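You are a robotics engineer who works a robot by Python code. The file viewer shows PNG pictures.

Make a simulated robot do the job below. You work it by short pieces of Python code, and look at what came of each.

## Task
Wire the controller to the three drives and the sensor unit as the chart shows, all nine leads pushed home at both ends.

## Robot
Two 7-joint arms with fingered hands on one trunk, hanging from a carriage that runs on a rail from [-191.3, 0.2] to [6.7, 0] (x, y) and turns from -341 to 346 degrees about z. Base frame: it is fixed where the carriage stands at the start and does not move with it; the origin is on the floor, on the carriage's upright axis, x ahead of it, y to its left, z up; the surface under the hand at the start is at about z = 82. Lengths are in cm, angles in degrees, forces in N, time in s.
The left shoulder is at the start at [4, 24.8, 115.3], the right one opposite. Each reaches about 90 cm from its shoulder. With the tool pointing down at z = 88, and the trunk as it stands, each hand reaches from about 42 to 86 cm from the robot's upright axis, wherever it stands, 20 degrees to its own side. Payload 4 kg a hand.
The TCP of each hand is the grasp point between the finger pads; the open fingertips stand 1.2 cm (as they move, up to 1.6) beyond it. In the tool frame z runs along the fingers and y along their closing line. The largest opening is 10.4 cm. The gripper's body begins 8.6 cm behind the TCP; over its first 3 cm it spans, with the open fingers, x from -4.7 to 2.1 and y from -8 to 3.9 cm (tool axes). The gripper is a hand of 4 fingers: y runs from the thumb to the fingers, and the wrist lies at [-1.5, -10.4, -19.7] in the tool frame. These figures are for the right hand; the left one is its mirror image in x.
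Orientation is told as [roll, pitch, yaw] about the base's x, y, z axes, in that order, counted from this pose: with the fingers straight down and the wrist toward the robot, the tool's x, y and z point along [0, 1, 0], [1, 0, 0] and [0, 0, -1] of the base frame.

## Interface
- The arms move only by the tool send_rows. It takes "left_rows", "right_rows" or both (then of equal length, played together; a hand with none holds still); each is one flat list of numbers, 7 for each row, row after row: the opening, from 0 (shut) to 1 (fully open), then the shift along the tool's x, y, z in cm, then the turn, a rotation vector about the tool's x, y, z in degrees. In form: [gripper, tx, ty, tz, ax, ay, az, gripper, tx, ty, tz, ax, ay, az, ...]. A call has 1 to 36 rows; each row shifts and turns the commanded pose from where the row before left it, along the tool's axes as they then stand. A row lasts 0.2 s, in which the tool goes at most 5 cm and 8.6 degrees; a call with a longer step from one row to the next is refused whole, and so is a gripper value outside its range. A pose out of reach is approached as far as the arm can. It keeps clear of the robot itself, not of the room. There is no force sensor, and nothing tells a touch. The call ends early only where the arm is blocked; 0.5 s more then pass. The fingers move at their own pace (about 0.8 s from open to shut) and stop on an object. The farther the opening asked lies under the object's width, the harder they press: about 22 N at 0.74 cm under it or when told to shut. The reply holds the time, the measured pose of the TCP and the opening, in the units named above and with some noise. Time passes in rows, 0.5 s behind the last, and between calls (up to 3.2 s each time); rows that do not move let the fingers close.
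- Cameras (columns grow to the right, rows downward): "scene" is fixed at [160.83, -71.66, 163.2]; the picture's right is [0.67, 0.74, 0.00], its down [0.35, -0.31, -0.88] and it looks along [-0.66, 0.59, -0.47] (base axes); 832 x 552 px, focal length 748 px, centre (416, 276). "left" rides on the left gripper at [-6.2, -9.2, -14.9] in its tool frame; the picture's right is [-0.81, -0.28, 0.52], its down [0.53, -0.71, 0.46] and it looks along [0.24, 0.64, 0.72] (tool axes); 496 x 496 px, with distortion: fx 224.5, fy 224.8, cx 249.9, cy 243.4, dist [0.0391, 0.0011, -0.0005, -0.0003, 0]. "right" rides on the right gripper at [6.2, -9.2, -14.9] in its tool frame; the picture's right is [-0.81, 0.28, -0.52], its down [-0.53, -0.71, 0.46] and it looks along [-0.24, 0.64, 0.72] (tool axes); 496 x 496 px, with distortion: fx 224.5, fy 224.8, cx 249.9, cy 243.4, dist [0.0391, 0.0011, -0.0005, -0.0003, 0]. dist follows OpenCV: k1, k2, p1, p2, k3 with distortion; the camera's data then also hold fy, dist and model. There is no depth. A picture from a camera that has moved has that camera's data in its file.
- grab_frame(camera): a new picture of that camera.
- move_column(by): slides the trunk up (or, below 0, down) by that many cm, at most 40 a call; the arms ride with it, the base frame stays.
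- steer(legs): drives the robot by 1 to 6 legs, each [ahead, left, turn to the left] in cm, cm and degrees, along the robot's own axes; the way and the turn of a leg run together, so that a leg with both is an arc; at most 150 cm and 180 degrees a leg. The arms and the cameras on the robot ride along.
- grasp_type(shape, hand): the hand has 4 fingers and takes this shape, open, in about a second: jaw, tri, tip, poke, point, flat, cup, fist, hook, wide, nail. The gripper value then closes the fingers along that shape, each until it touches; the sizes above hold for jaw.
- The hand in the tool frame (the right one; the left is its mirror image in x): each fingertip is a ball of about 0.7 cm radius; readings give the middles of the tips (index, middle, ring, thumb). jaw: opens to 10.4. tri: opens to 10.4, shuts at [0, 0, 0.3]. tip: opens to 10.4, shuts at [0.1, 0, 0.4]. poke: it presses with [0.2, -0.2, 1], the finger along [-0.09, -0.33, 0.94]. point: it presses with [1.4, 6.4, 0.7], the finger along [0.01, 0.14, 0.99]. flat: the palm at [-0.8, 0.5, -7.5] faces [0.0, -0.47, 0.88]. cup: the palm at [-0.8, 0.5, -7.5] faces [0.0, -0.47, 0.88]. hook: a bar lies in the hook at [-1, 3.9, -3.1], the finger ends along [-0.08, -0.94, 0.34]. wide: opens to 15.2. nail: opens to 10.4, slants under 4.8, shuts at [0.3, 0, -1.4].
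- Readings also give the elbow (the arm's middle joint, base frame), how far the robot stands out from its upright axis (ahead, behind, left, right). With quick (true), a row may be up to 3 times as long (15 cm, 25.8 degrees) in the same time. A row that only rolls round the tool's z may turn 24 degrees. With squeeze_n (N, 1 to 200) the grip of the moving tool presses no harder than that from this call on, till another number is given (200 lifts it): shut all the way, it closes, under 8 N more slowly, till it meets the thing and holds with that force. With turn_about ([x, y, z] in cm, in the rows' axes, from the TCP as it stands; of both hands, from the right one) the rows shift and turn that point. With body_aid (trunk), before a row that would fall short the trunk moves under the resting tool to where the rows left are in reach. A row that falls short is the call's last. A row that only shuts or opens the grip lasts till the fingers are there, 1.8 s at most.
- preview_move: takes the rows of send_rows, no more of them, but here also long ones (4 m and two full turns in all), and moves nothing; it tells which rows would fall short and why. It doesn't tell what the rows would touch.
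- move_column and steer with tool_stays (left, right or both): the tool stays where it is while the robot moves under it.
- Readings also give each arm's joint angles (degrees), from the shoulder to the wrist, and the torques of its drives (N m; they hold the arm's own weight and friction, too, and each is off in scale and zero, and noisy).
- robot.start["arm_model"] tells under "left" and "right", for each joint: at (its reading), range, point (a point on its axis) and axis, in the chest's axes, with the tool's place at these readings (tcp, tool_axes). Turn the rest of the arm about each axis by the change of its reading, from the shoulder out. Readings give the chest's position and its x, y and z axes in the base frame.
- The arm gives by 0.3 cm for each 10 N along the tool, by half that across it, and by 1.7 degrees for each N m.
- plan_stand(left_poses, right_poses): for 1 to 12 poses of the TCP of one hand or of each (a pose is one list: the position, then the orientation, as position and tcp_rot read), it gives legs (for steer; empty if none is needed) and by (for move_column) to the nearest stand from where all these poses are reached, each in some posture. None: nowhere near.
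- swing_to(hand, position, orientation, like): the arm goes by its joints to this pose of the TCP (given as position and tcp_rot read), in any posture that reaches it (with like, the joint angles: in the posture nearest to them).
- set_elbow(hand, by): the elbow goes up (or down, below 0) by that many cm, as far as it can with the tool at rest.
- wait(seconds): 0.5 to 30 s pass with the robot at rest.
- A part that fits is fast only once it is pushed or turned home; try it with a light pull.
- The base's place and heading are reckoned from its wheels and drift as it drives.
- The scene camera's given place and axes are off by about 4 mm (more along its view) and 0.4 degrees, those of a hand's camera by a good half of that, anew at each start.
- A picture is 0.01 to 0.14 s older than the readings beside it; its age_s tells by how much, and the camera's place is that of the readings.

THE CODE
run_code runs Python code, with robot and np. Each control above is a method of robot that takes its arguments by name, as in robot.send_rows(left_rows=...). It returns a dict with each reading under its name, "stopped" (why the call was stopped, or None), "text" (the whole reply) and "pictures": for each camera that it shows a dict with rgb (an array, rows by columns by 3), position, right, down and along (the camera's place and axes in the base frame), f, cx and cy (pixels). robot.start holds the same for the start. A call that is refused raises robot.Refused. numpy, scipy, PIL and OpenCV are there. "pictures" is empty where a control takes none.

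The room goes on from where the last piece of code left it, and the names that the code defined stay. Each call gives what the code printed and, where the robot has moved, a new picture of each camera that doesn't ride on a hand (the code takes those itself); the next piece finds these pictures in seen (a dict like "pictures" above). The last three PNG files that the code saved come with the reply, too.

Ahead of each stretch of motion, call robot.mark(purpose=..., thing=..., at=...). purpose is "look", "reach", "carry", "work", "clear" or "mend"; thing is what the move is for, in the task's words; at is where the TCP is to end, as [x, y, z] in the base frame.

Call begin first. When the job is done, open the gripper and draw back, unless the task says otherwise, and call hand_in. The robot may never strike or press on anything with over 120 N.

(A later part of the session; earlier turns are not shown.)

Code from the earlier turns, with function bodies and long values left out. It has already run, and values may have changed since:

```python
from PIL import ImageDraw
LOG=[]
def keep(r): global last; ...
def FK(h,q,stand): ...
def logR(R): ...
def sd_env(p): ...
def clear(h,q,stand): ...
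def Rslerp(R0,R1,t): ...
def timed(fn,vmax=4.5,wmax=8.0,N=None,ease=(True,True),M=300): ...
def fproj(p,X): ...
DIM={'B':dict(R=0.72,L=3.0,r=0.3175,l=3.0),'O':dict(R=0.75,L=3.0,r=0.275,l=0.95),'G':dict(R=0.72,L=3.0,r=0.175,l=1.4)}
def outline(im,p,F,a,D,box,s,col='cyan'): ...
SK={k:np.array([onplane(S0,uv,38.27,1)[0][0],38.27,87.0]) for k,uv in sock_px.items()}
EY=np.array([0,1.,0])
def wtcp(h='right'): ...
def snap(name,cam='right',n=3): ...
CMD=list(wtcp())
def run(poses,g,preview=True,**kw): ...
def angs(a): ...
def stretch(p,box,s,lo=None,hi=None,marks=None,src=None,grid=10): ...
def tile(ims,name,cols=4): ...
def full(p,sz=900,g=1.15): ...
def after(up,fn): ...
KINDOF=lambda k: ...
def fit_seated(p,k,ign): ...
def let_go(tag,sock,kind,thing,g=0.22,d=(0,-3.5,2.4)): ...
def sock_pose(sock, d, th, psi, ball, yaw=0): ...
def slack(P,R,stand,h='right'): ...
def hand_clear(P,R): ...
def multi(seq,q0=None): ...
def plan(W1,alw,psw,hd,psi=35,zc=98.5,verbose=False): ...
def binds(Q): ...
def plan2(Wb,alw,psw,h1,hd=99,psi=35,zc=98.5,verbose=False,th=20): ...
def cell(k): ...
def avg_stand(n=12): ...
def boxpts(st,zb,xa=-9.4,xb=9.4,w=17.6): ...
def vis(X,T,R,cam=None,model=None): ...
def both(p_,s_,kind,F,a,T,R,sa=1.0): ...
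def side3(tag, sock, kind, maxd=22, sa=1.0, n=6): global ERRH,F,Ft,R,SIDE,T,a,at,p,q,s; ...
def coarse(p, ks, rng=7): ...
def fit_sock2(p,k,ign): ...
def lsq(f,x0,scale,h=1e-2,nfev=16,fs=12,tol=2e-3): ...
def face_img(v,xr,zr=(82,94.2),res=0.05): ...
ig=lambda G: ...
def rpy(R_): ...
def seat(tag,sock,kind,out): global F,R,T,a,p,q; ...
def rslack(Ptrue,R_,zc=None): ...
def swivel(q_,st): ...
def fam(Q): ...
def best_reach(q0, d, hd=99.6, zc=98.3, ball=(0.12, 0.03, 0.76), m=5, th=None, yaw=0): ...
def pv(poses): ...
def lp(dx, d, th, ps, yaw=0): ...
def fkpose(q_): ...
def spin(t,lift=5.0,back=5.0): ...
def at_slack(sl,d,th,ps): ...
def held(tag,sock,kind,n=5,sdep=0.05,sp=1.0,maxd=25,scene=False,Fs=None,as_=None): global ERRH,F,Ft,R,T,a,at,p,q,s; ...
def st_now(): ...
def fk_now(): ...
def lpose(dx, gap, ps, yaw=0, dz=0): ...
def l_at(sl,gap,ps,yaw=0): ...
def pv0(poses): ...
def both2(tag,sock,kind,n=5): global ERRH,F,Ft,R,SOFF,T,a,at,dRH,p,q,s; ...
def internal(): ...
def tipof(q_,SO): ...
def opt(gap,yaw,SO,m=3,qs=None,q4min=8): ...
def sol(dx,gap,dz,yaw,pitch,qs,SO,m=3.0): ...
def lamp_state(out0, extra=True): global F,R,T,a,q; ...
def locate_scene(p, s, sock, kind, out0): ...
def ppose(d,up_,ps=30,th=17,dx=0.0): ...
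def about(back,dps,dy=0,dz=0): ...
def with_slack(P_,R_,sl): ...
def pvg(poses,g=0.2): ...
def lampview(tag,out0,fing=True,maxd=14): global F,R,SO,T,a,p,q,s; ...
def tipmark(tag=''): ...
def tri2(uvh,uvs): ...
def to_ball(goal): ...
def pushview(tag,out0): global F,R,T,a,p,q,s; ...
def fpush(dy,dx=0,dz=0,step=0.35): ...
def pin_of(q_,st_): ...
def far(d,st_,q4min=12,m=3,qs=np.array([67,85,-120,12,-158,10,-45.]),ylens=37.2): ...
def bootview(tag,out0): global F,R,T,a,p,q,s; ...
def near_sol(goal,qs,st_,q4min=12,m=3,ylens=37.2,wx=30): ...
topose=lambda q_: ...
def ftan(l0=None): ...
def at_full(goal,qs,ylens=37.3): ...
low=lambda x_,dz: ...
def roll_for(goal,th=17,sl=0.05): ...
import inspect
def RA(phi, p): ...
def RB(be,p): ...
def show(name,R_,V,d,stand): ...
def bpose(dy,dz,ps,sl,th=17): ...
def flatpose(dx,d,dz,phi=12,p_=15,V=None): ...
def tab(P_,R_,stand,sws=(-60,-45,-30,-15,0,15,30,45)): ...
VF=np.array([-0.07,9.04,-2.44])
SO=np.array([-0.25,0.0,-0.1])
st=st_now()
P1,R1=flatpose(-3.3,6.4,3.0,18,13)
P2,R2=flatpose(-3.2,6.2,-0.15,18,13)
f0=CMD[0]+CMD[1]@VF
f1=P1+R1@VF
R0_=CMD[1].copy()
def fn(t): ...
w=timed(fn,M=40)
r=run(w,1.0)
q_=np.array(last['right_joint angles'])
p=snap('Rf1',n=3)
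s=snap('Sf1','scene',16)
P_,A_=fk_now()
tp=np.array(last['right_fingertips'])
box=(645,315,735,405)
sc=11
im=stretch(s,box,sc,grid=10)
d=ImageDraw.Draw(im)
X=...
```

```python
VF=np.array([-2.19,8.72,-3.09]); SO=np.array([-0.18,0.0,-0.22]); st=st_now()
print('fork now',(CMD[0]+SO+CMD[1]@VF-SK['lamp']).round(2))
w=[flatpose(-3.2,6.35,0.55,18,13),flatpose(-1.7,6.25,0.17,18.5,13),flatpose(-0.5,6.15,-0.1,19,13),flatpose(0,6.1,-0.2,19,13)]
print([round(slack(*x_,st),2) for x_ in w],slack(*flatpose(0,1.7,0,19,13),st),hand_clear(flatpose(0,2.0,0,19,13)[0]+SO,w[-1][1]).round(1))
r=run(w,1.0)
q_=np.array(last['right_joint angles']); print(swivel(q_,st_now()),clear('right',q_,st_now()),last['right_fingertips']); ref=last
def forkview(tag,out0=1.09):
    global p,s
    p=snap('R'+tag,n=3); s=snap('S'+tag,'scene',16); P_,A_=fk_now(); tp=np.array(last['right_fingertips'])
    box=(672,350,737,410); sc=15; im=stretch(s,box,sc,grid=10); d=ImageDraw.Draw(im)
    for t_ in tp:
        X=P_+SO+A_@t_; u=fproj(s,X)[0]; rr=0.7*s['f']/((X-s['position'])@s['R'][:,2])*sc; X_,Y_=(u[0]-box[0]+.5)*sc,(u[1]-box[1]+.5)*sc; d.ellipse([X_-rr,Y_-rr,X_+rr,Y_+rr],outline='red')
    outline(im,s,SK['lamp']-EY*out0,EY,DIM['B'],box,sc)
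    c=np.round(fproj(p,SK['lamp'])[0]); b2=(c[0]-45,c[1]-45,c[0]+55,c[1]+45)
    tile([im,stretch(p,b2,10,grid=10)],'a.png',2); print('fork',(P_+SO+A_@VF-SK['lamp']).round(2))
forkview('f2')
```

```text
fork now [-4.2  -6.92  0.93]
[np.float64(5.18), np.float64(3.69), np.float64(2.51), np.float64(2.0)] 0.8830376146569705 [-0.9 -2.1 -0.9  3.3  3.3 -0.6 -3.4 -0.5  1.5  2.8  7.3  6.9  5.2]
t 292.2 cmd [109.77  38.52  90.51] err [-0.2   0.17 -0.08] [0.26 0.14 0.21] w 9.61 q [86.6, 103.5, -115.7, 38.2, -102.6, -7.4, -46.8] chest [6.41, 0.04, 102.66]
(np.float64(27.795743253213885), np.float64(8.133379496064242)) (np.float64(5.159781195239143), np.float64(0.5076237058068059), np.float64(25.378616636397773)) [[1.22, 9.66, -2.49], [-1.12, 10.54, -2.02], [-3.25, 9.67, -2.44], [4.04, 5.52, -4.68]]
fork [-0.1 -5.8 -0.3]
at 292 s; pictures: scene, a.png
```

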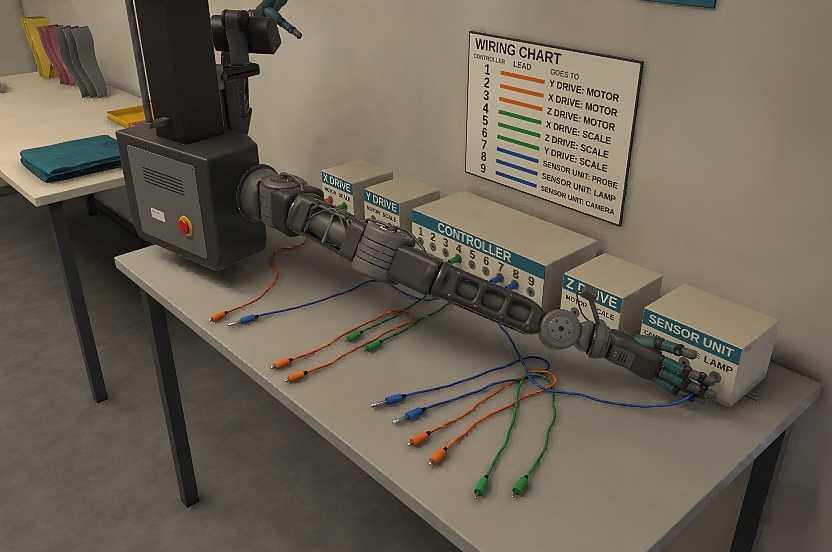

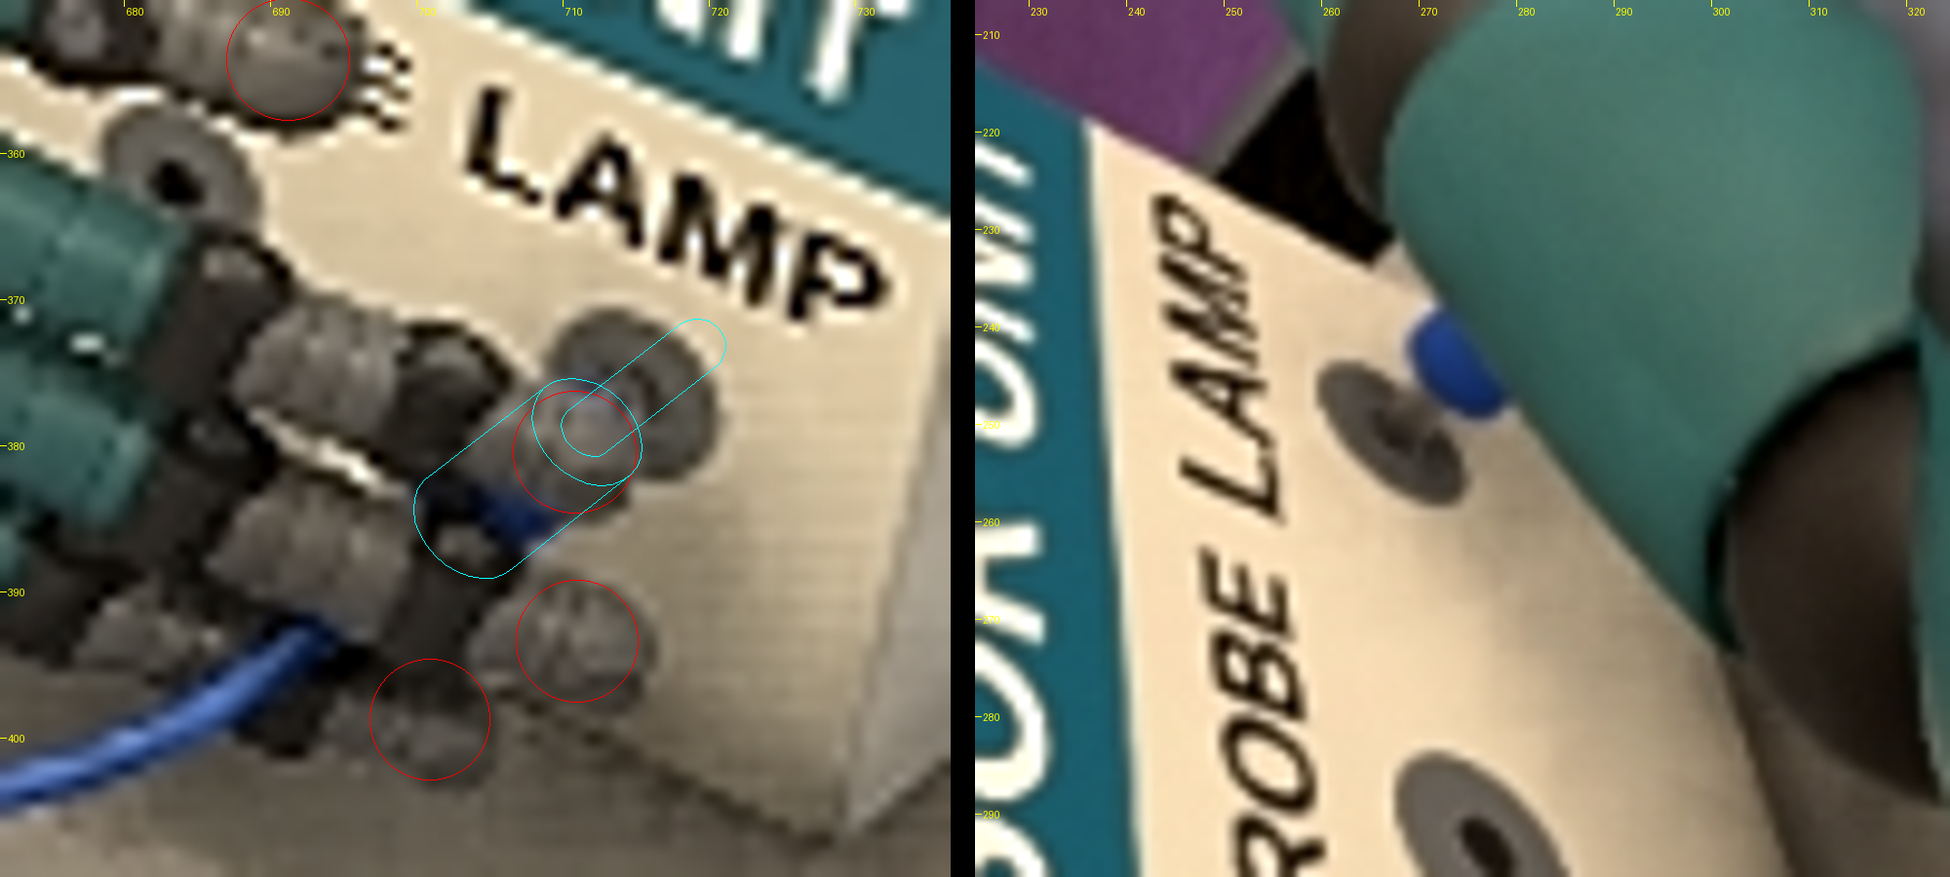

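```python
robot.mark(purpose='work',thing='blue plug in the LAMP socket',at=[float(v) for v in flatpose(0,2.6,0.1,19,13)[0]])
def fforce():
    q_=np.array(last['right_joint angles']); P_,A_,pts,axs=FK('right',q_,st_now()); J=np.cross(axs,P_+A_@VF-pts)/100; dt=np.array(last['right_joint torques'])-ref['right_joint torques']; W=1/np.array([.4,.4,.3,.3,.1,.1,.1])
    f=np.linalg.lstsq(np.vstack([J*W[:,None],[0.1,0.03,0]]),np.r_[-dt*W,0],rcond=None)[0]; print('   F',f.round(1),'dt',dt.round(1),'tips',last['right_fingertips'][1:3]); return f
r=run([flatpose(0,d_,z_,19,13) for d_,z_ in ((5.5,0.05),(4.8,0.15),(4.3,0.15),(3.9,0.15))],1.0); fforce()
forkview('f3')
```

```text
t 293.4 cmd [109.77  40.72  90.86] err [-0.08 -0.06 -0.03] [ 0.2   0.27 -0.17] w 9.61 q [84.7, 99.8, -115.7, 34.7, -102.5, -6.8, -44.3] chest [6.42, 0.03, 102.66]
   F [-1.8 -2.1 -0.1] dt [ 1.3 -1.2  0.1  0.4 -0.  -0.3 -0. ] tips [[-1.12, 10.54, -2.02], [-3.39, 9.91, -2.45]]
fork [-0.05 -3.81  0.09]
at 293 s; pictures: scene, a.png
```

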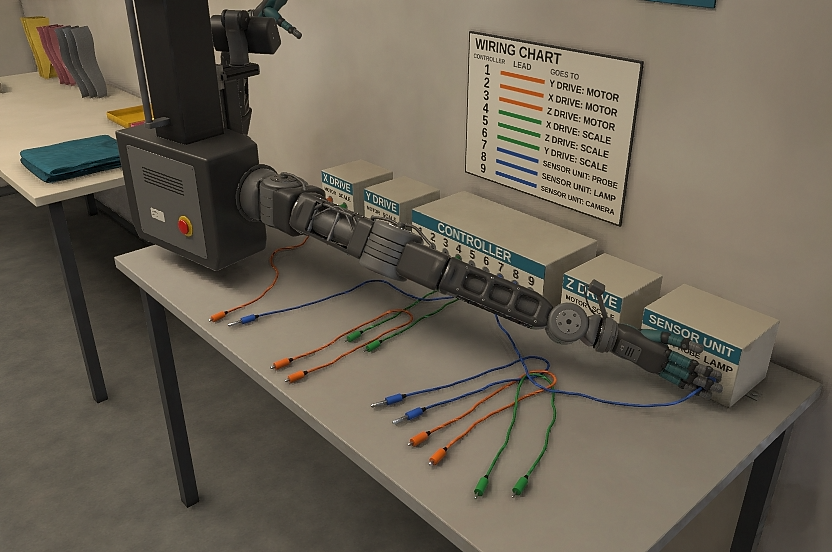

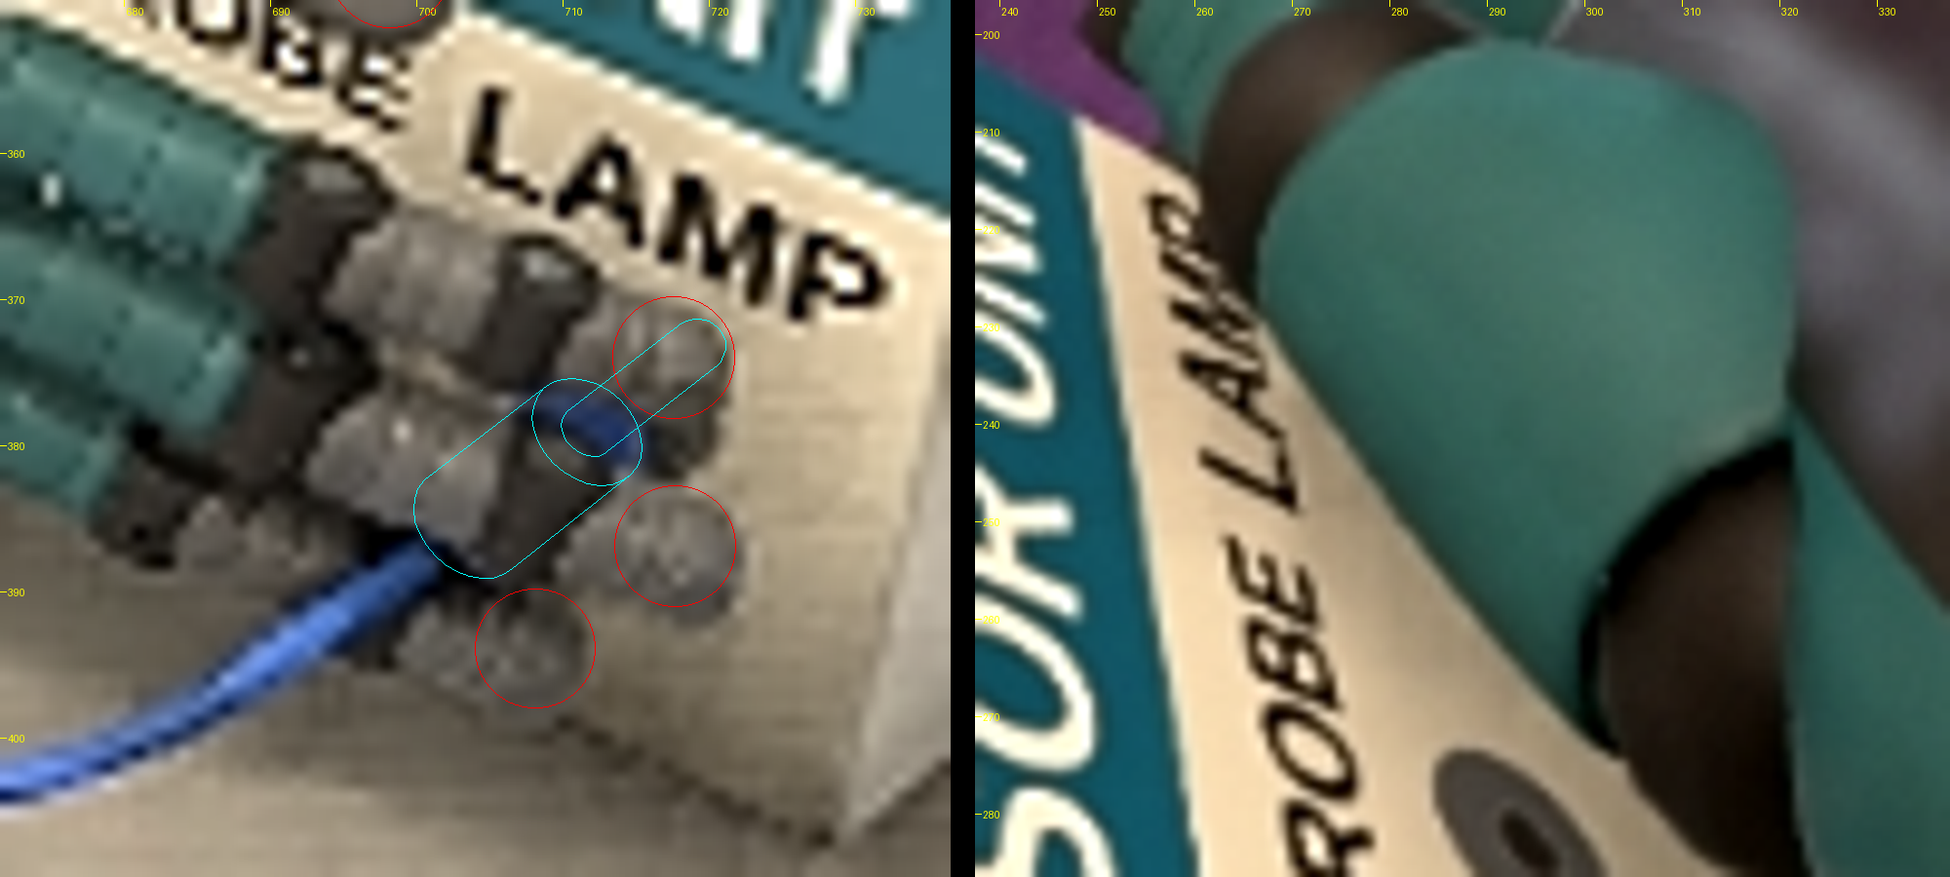

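```python
r=run([flatpose(0,d_,0.1,19,13) for d_ in (3.4,2.9)],1.0); fforce()
forkview('f4')
```

```text
t 294.2 cmd [109.77  41.72  90.81] err [ 0.06 -0.12 -0.04] [ 0.07  0.21 -0.14] w 9.61 q [83.1, 97.3, -116.6, 32.0, -102.8, -7.0, -41.2] chest [6.42, 0.06, 102.66]
   F [-3.2 -2.   0.2] dt [ 0.9 -0.7 -0.4 -0.1 -0.2 -0.3  0.1] tips [[-0.79, 10.57, -2.04], [-3.38, 9.7, -2.4]]
fork [-0.   -2.76  0.09]
at 294 s; pictures: scene, a.png
```

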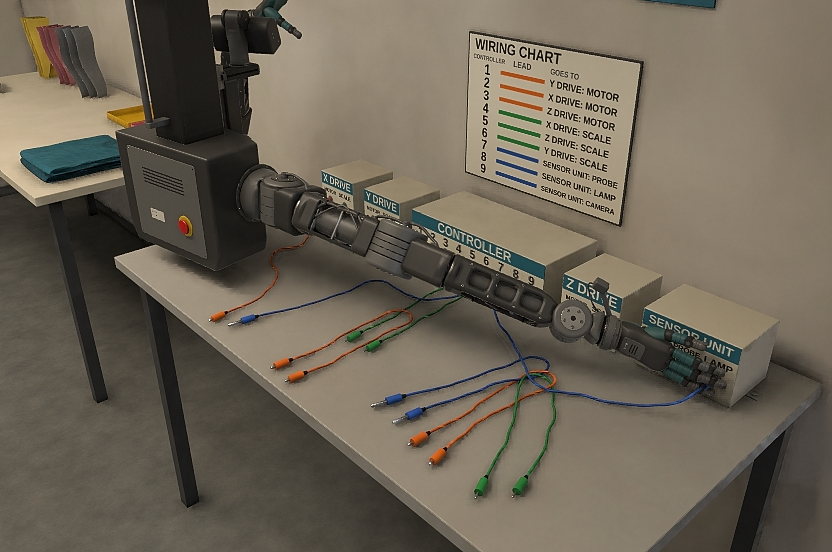

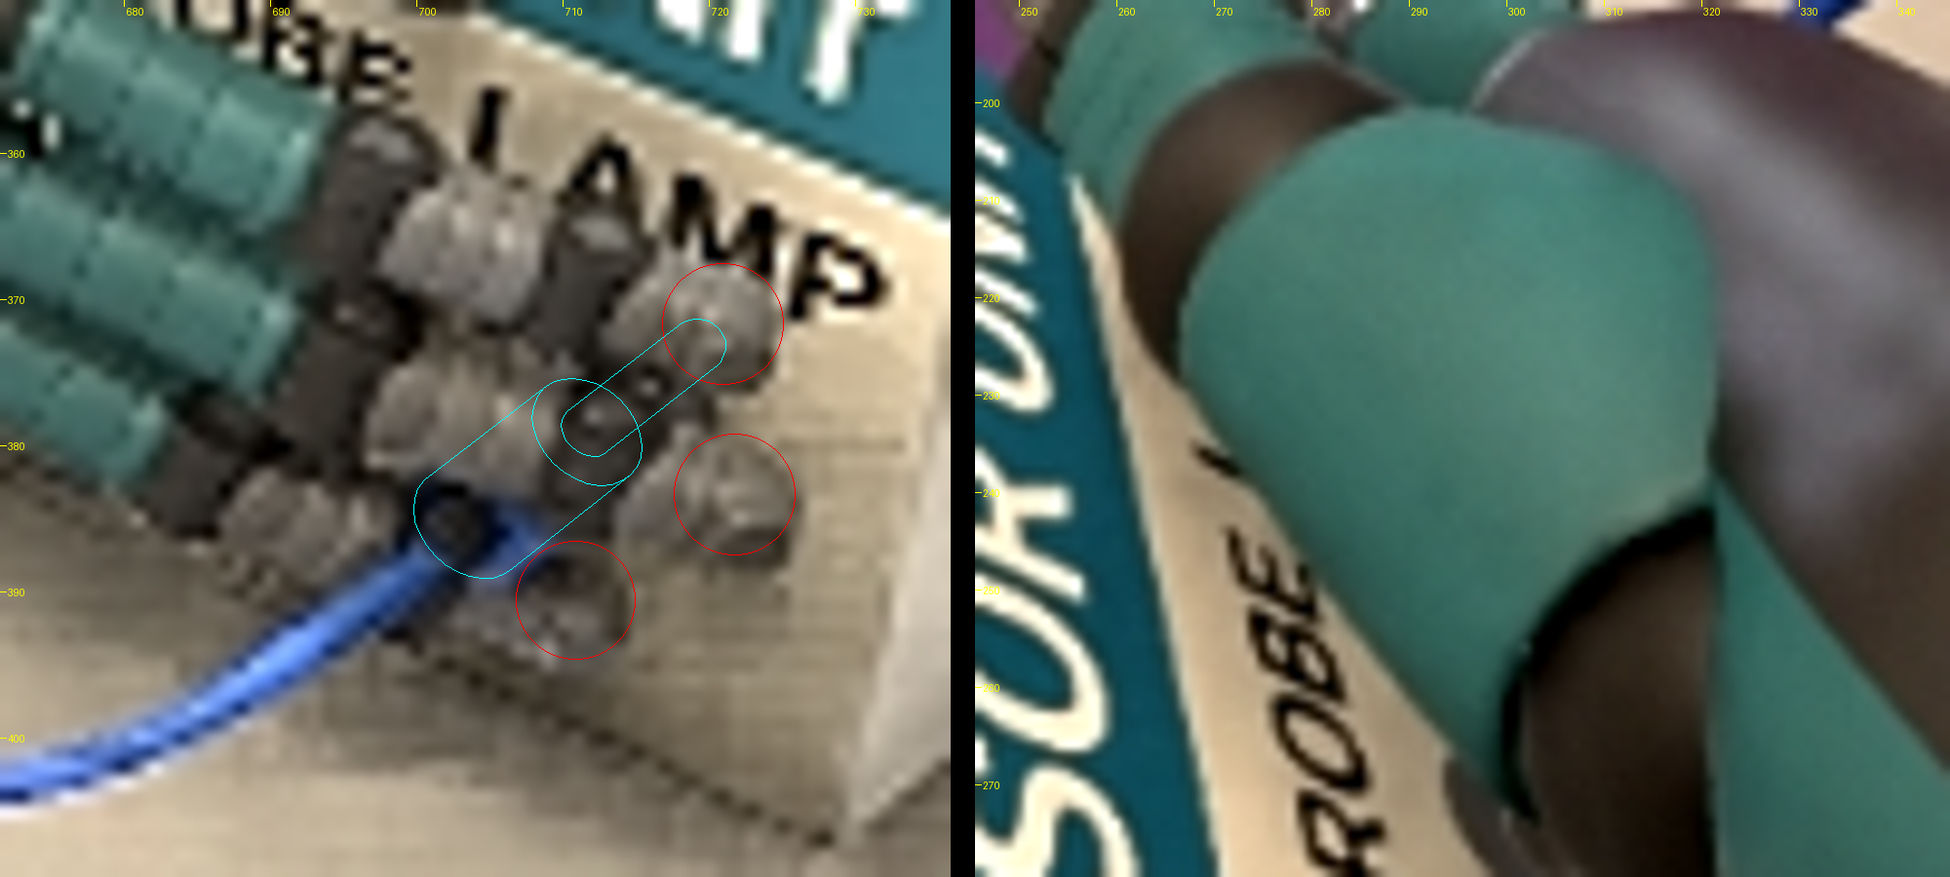

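```python
robot.mark(purpose='mend',thing='blue plug in the LAMP socket, seat one finger behind its rim',at=[float(v) for v in flatpose(0,4.25,0.8,19,13)[0]])
r=run([flatpose(0,d_,z_,19,13) for d_,z_ in ((3.45,0.2),(3.95,0.3),(4.3,0.55),(4.3,0.8))],1.0); fforce()
forkview('f5')
```

```text
t 295.5 cmd [109.77  40.32  91.51] err [-0.53  0.42 -0.15] [0.85 0.68 0.92] w 9.61 q [82.1, 101.3, -112.0, 37.0, -104.9, -6.9, -42.3] chest [6.41, 0.1, 102.65]
   F [15.1  9.4 -7.9] dt [-0.2  4.8  0.4 -2.  -0.2 -0.3 -0. ] tips [[-1.06, 10.52, -1.85], [-3.63, 9.61, -2.21]]
fork [-0.43 -3.63  0.51]
at 296 s; pictures: scene, a.png
```

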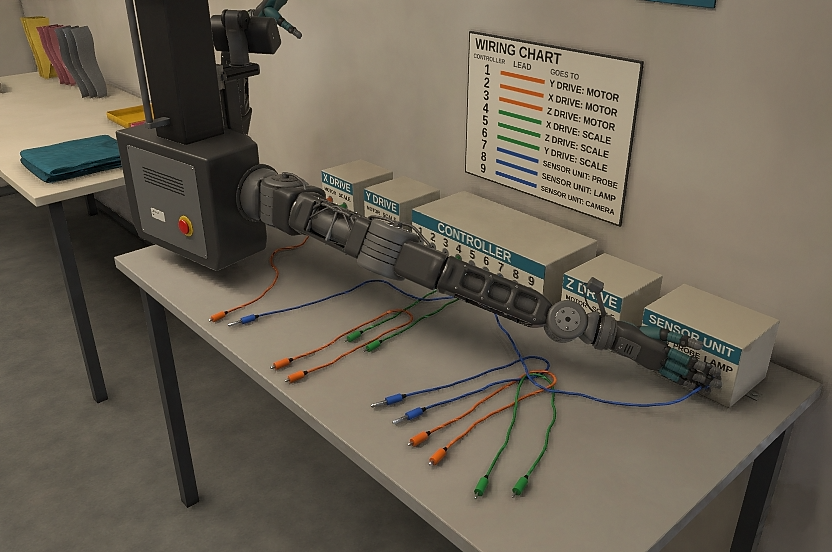

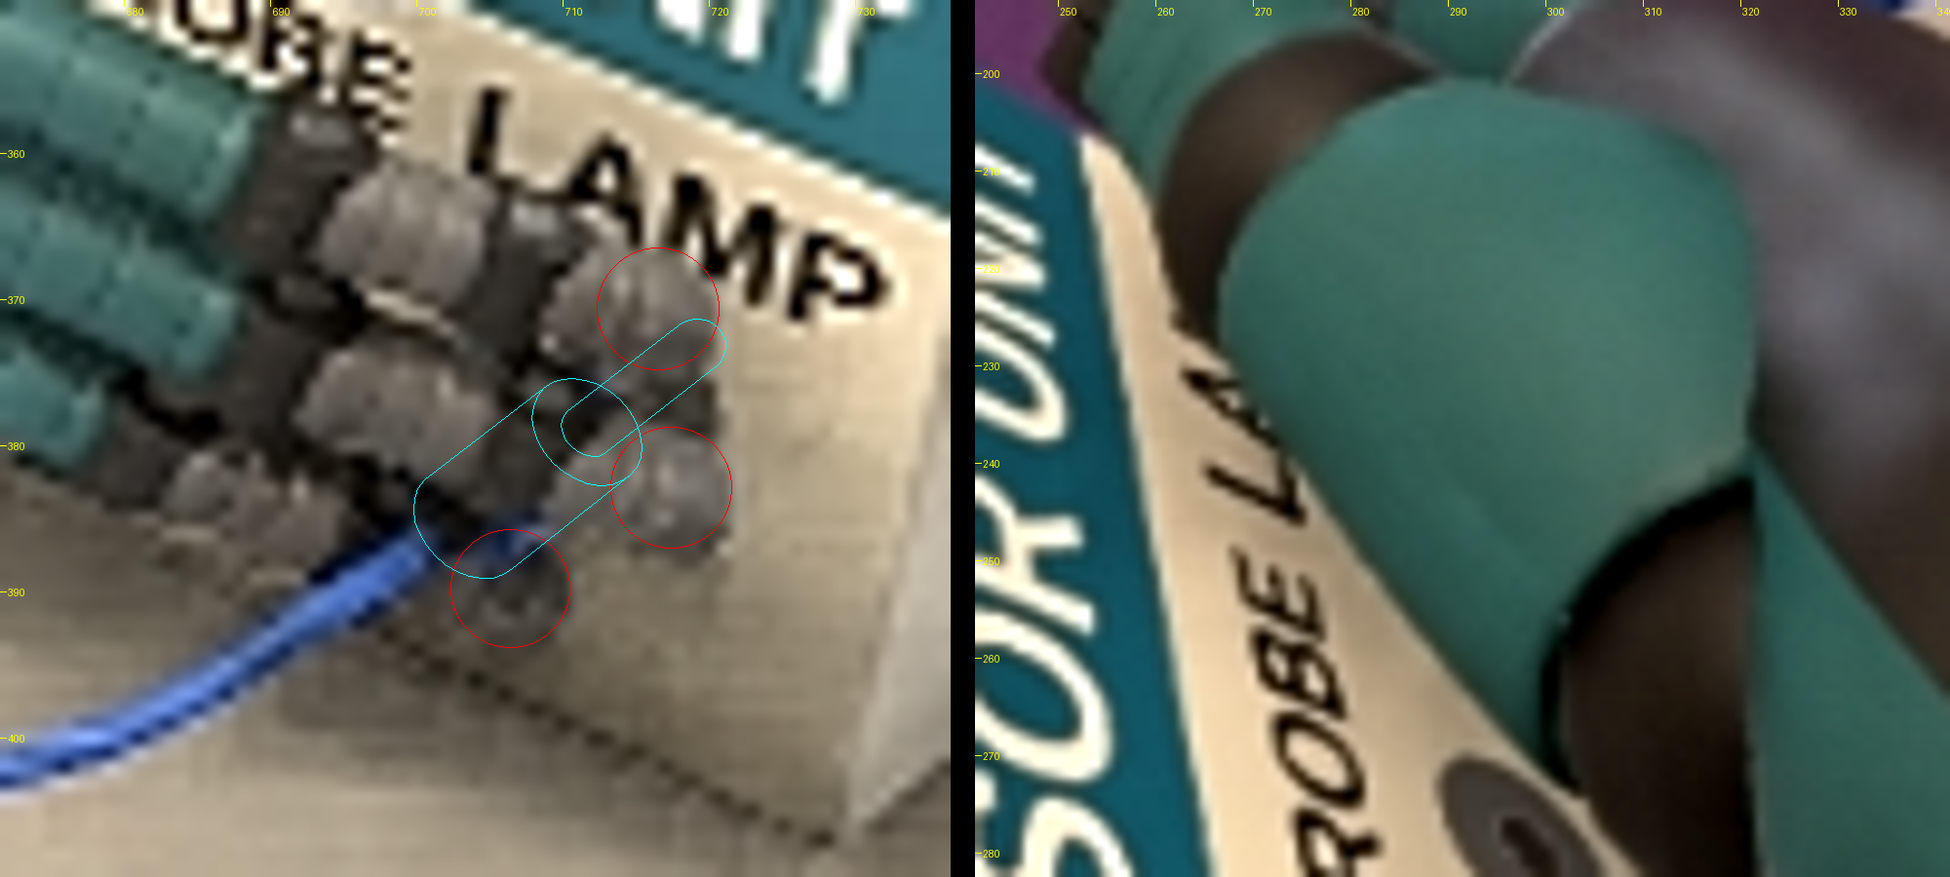

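```python
r=run([flatpose(0.1,4.8,0.8,19,13)],1.0); fforce()
forkview('f6')
```

```text
t 296.2 cmd [109.87  39.82  91.51] err [-0.7   0.61 -0.35] [0.98 1.06 0.92] w 9.61 q [80.9, 101.8, -111.5, 37.5, -105.4, -7.0, -41.0] chest [6.3, 0.15, 102.76]
   F [ 9.5  8.1 -9.1] dt [ 0.2  5.5  1.4 -3.3 -0.2 -0.5 -0.2] tips [[-1.18, 10.61, -2.01], [-3.4, 9.55, -2.2]]
fork [-0.54 -4.05  0.45]
at 296 s; pictures: scene, a.png
```

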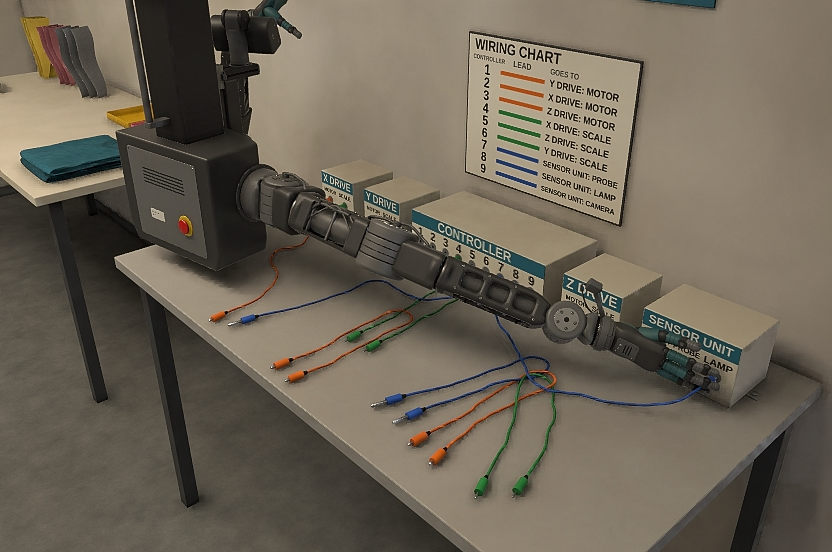

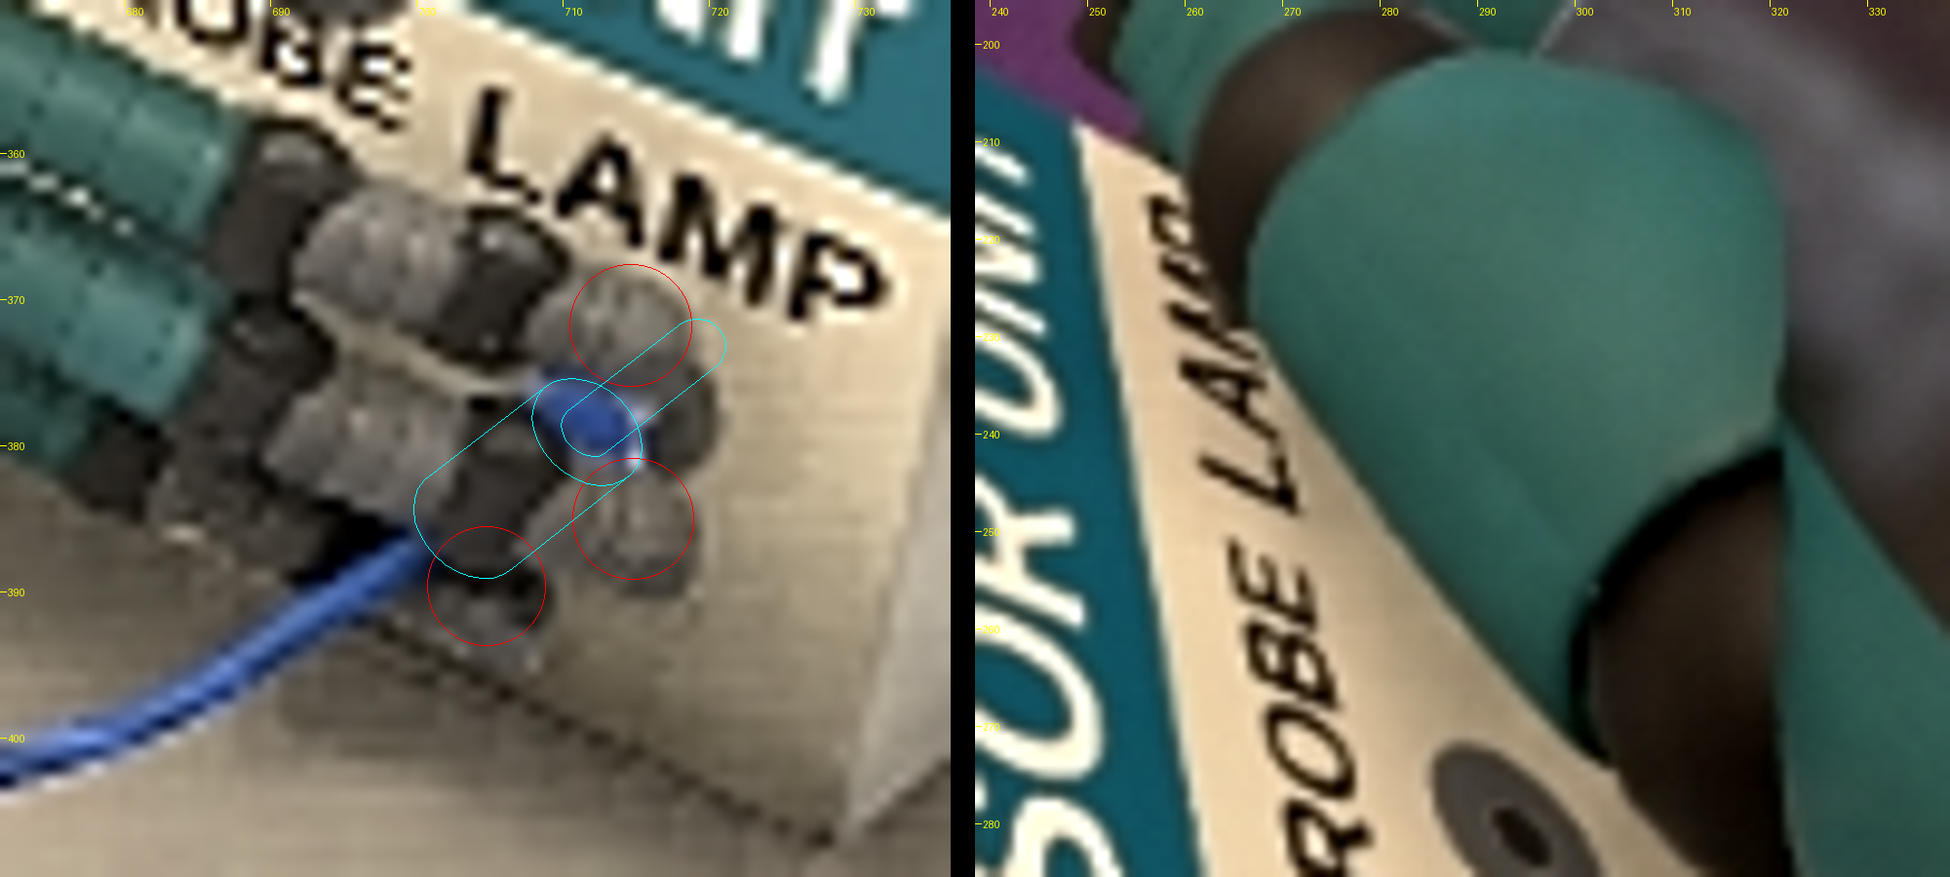

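```python
r=run([flatpose(0.15,5.1,0.8,19,13)],1.0); fforce()
forkview('f7')
```

```text
t 296.9 cmd [109.92  39.52  91.51] err [-0.37  0.26 -0.22] [0.83 1.21 0.37] w 9.61 q [79.2, 101.8, -110.9, 36.9, -106.2, -7.2, -38.9] chest [6.21, -0.04, 102.62]
   F [-1.7  2.8 -7.2] dt [ 1.2  4.1  1.4 -3.8 -0.2 -0.7 -0.4] tips [[-1.02, 10.34, -1.48], [-3.05, 9.8, -2.42]]
fork [-0.31 -4.72  0.48]
at 297 s; pictures: scene, a.png
```

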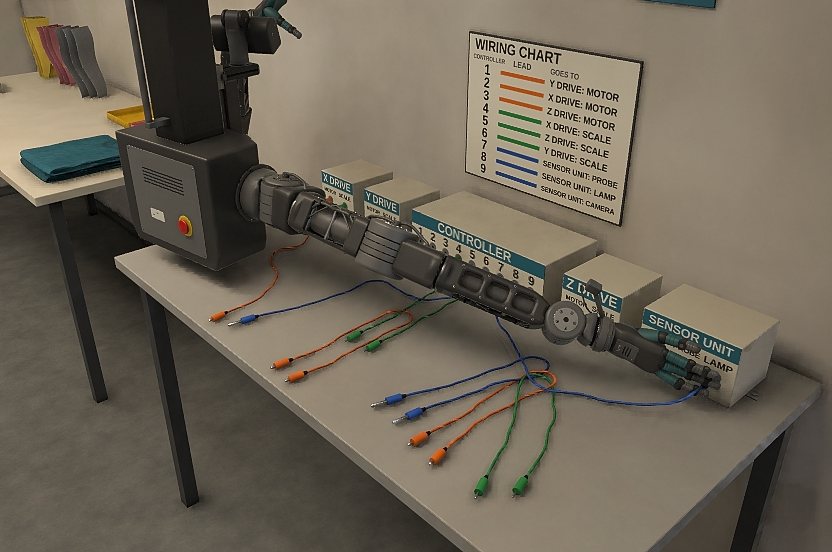

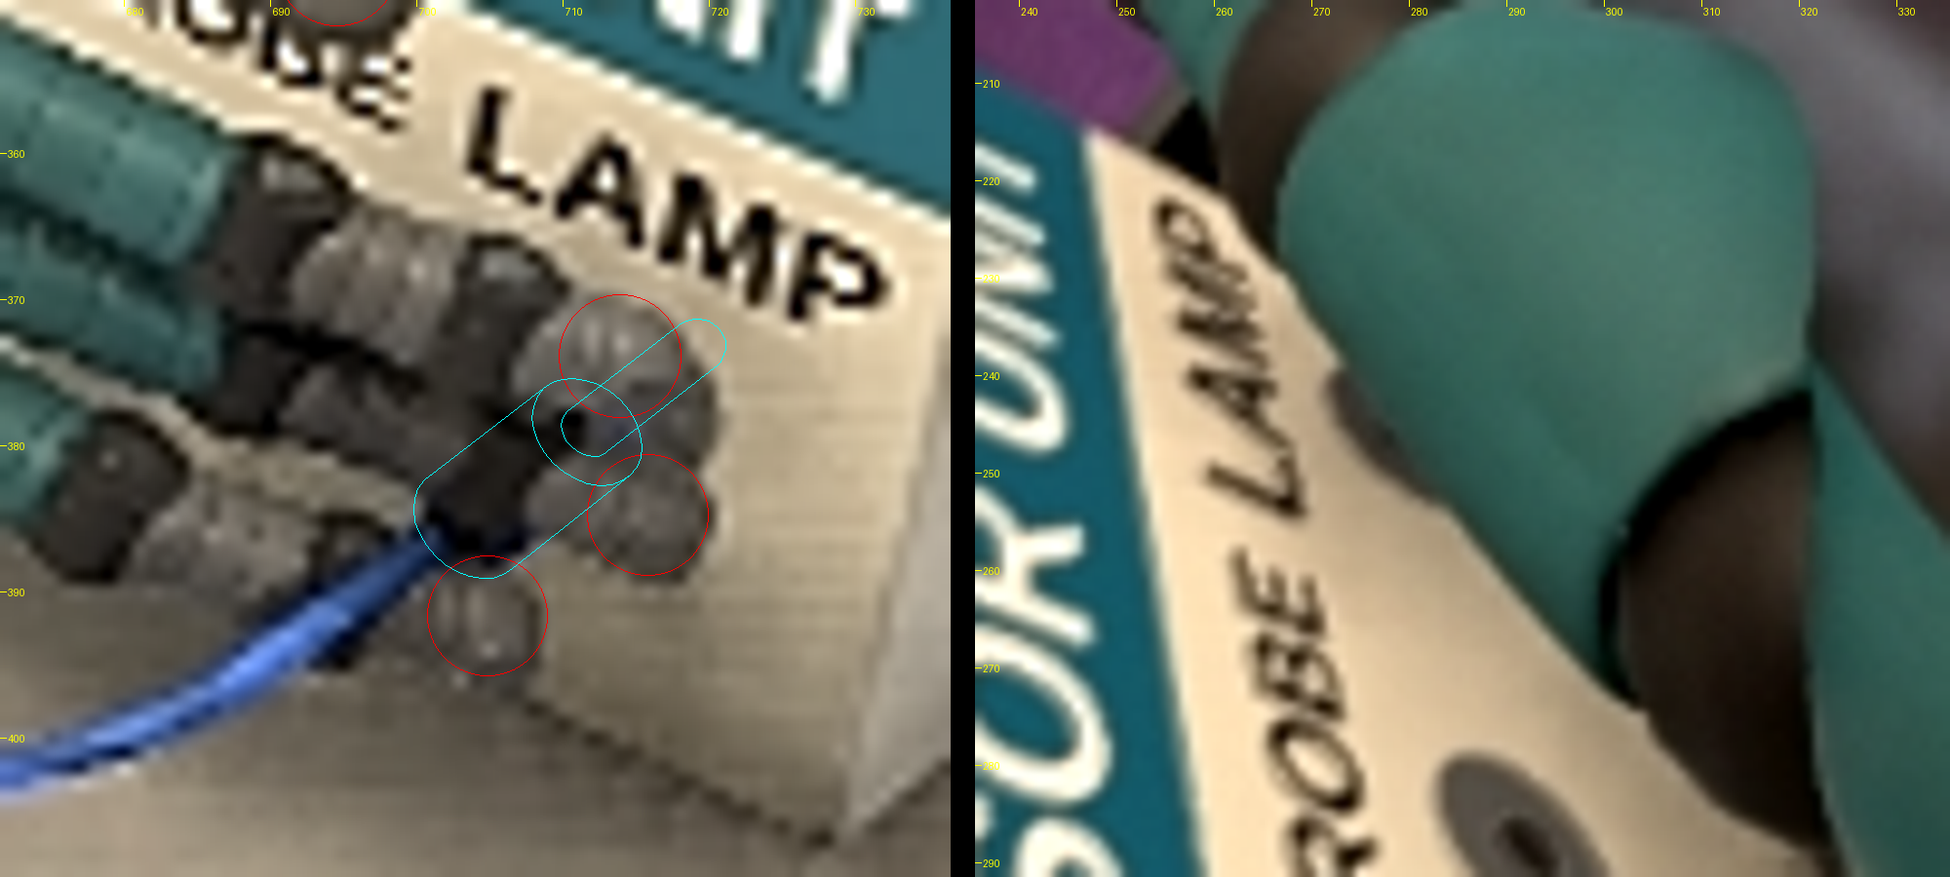

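```python
for l in LOG[-7:]: print(l['time'],l['right_fingertips'],l['right_gripper_width'],np.round(l['right_joint torques'],1))
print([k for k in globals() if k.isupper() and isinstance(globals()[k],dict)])
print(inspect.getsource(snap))
s=snap('Sf7b','scene',24); p=snap('Rf7b',n=4)
box=(655,340,735,405); tile([stretch(s,box,14,grid=10),stretch(p,(215,150,345,270),6,grid=20)],'a.png',2)
```

```text
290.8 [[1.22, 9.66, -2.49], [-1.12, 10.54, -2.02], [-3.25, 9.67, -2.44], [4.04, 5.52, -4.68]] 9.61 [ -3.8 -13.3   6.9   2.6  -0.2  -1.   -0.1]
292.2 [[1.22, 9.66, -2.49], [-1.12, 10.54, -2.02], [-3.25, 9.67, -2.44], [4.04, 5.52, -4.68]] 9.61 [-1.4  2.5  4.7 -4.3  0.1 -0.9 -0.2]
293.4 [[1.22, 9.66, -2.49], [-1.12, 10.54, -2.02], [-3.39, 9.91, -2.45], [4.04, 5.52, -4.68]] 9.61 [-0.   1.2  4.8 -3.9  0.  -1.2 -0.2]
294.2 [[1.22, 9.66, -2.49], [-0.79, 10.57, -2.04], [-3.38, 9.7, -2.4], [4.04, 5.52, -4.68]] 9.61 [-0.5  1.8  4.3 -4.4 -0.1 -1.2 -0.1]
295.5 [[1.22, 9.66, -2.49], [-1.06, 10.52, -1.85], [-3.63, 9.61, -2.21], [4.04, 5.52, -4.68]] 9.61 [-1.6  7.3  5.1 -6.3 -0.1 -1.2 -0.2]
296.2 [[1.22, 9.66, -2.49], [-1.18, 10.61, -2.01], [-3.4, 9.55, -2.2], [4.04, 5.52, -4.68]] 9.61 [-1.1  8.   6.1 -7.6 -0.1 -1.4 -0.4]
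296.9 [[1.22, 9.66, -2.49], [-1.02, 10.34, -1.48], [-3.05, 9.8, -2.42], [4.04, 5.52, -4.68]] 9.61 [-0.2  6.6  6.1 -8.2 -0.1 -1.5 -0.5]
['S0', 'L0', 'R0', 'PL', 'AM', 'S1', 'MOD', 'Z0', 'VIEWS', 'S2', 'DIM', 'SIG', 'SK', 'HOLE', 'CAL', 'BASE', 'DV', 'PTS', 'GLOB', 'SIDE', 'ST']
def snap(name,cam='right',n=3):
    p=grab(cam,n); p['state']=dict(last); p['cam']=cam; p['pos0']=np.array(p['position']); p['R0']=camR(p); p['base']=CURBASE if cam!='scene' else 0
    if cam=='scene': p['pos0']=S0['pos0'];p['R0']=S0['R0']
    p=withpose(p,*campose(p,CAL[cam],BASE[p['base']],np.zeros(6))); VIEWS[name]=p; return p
at 297 s; pictures: a.png
```

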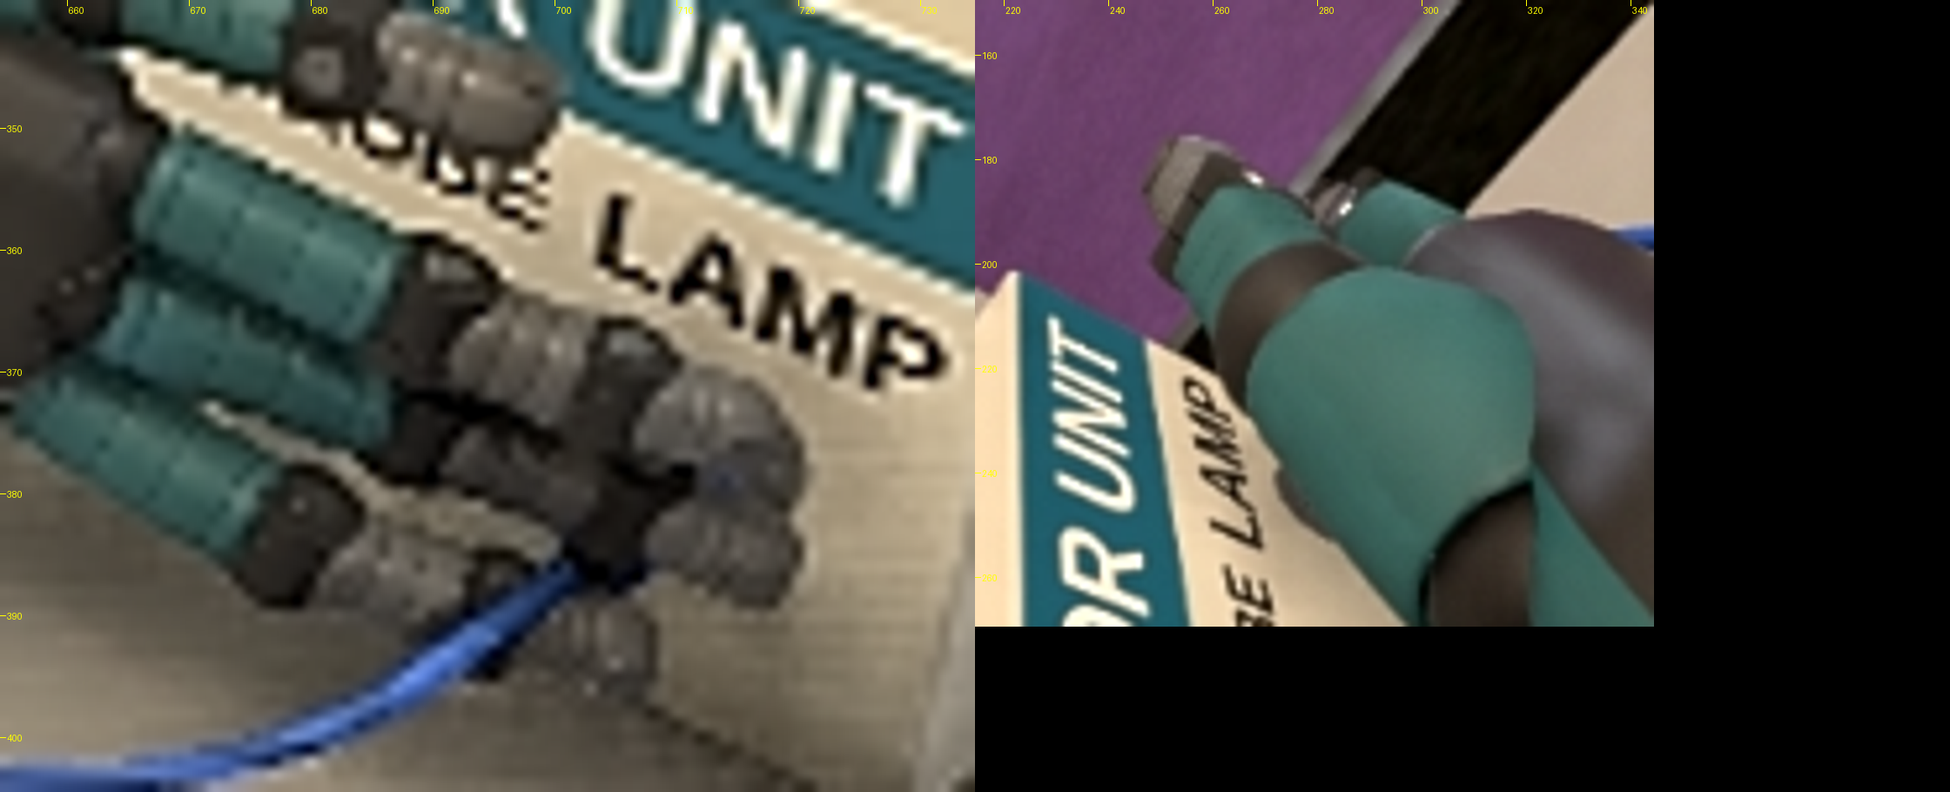

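```python
robot.mark(purpose='work',thing='blue plug in the LAMP socket',at=[float(v) for v in flatpose(0.2,1.8,0.7,19,13)[0]])
r=run([flatpose(0.2,d_,0.7,19,13) for d_ in (4.5,3.9)],1.0); fforce()
forkview('f8')
```

```text
t 298.0 cmd [109.97  40.72  91.41] err [-0.05 -0.44 -0.08] [ 0.25  0.99 -0.72] w 9.61 q [79.4, 99.6, -111.5, 34.2, -105.4, -6.1, -39.2] chest [6.17, -0.07, 102.62]
   F [-0.8 -1.2 -4.6] dt [ 1.8  0.1  1.  -1.  -0.2 -1.  -0.2] tips [[-1.11, 10.75, -2.05], [-3.11, 10.35, -3.18]]
fork [-0.05 -4.16  0.6 ]
at 298 s; pictures: scene, a.png
```

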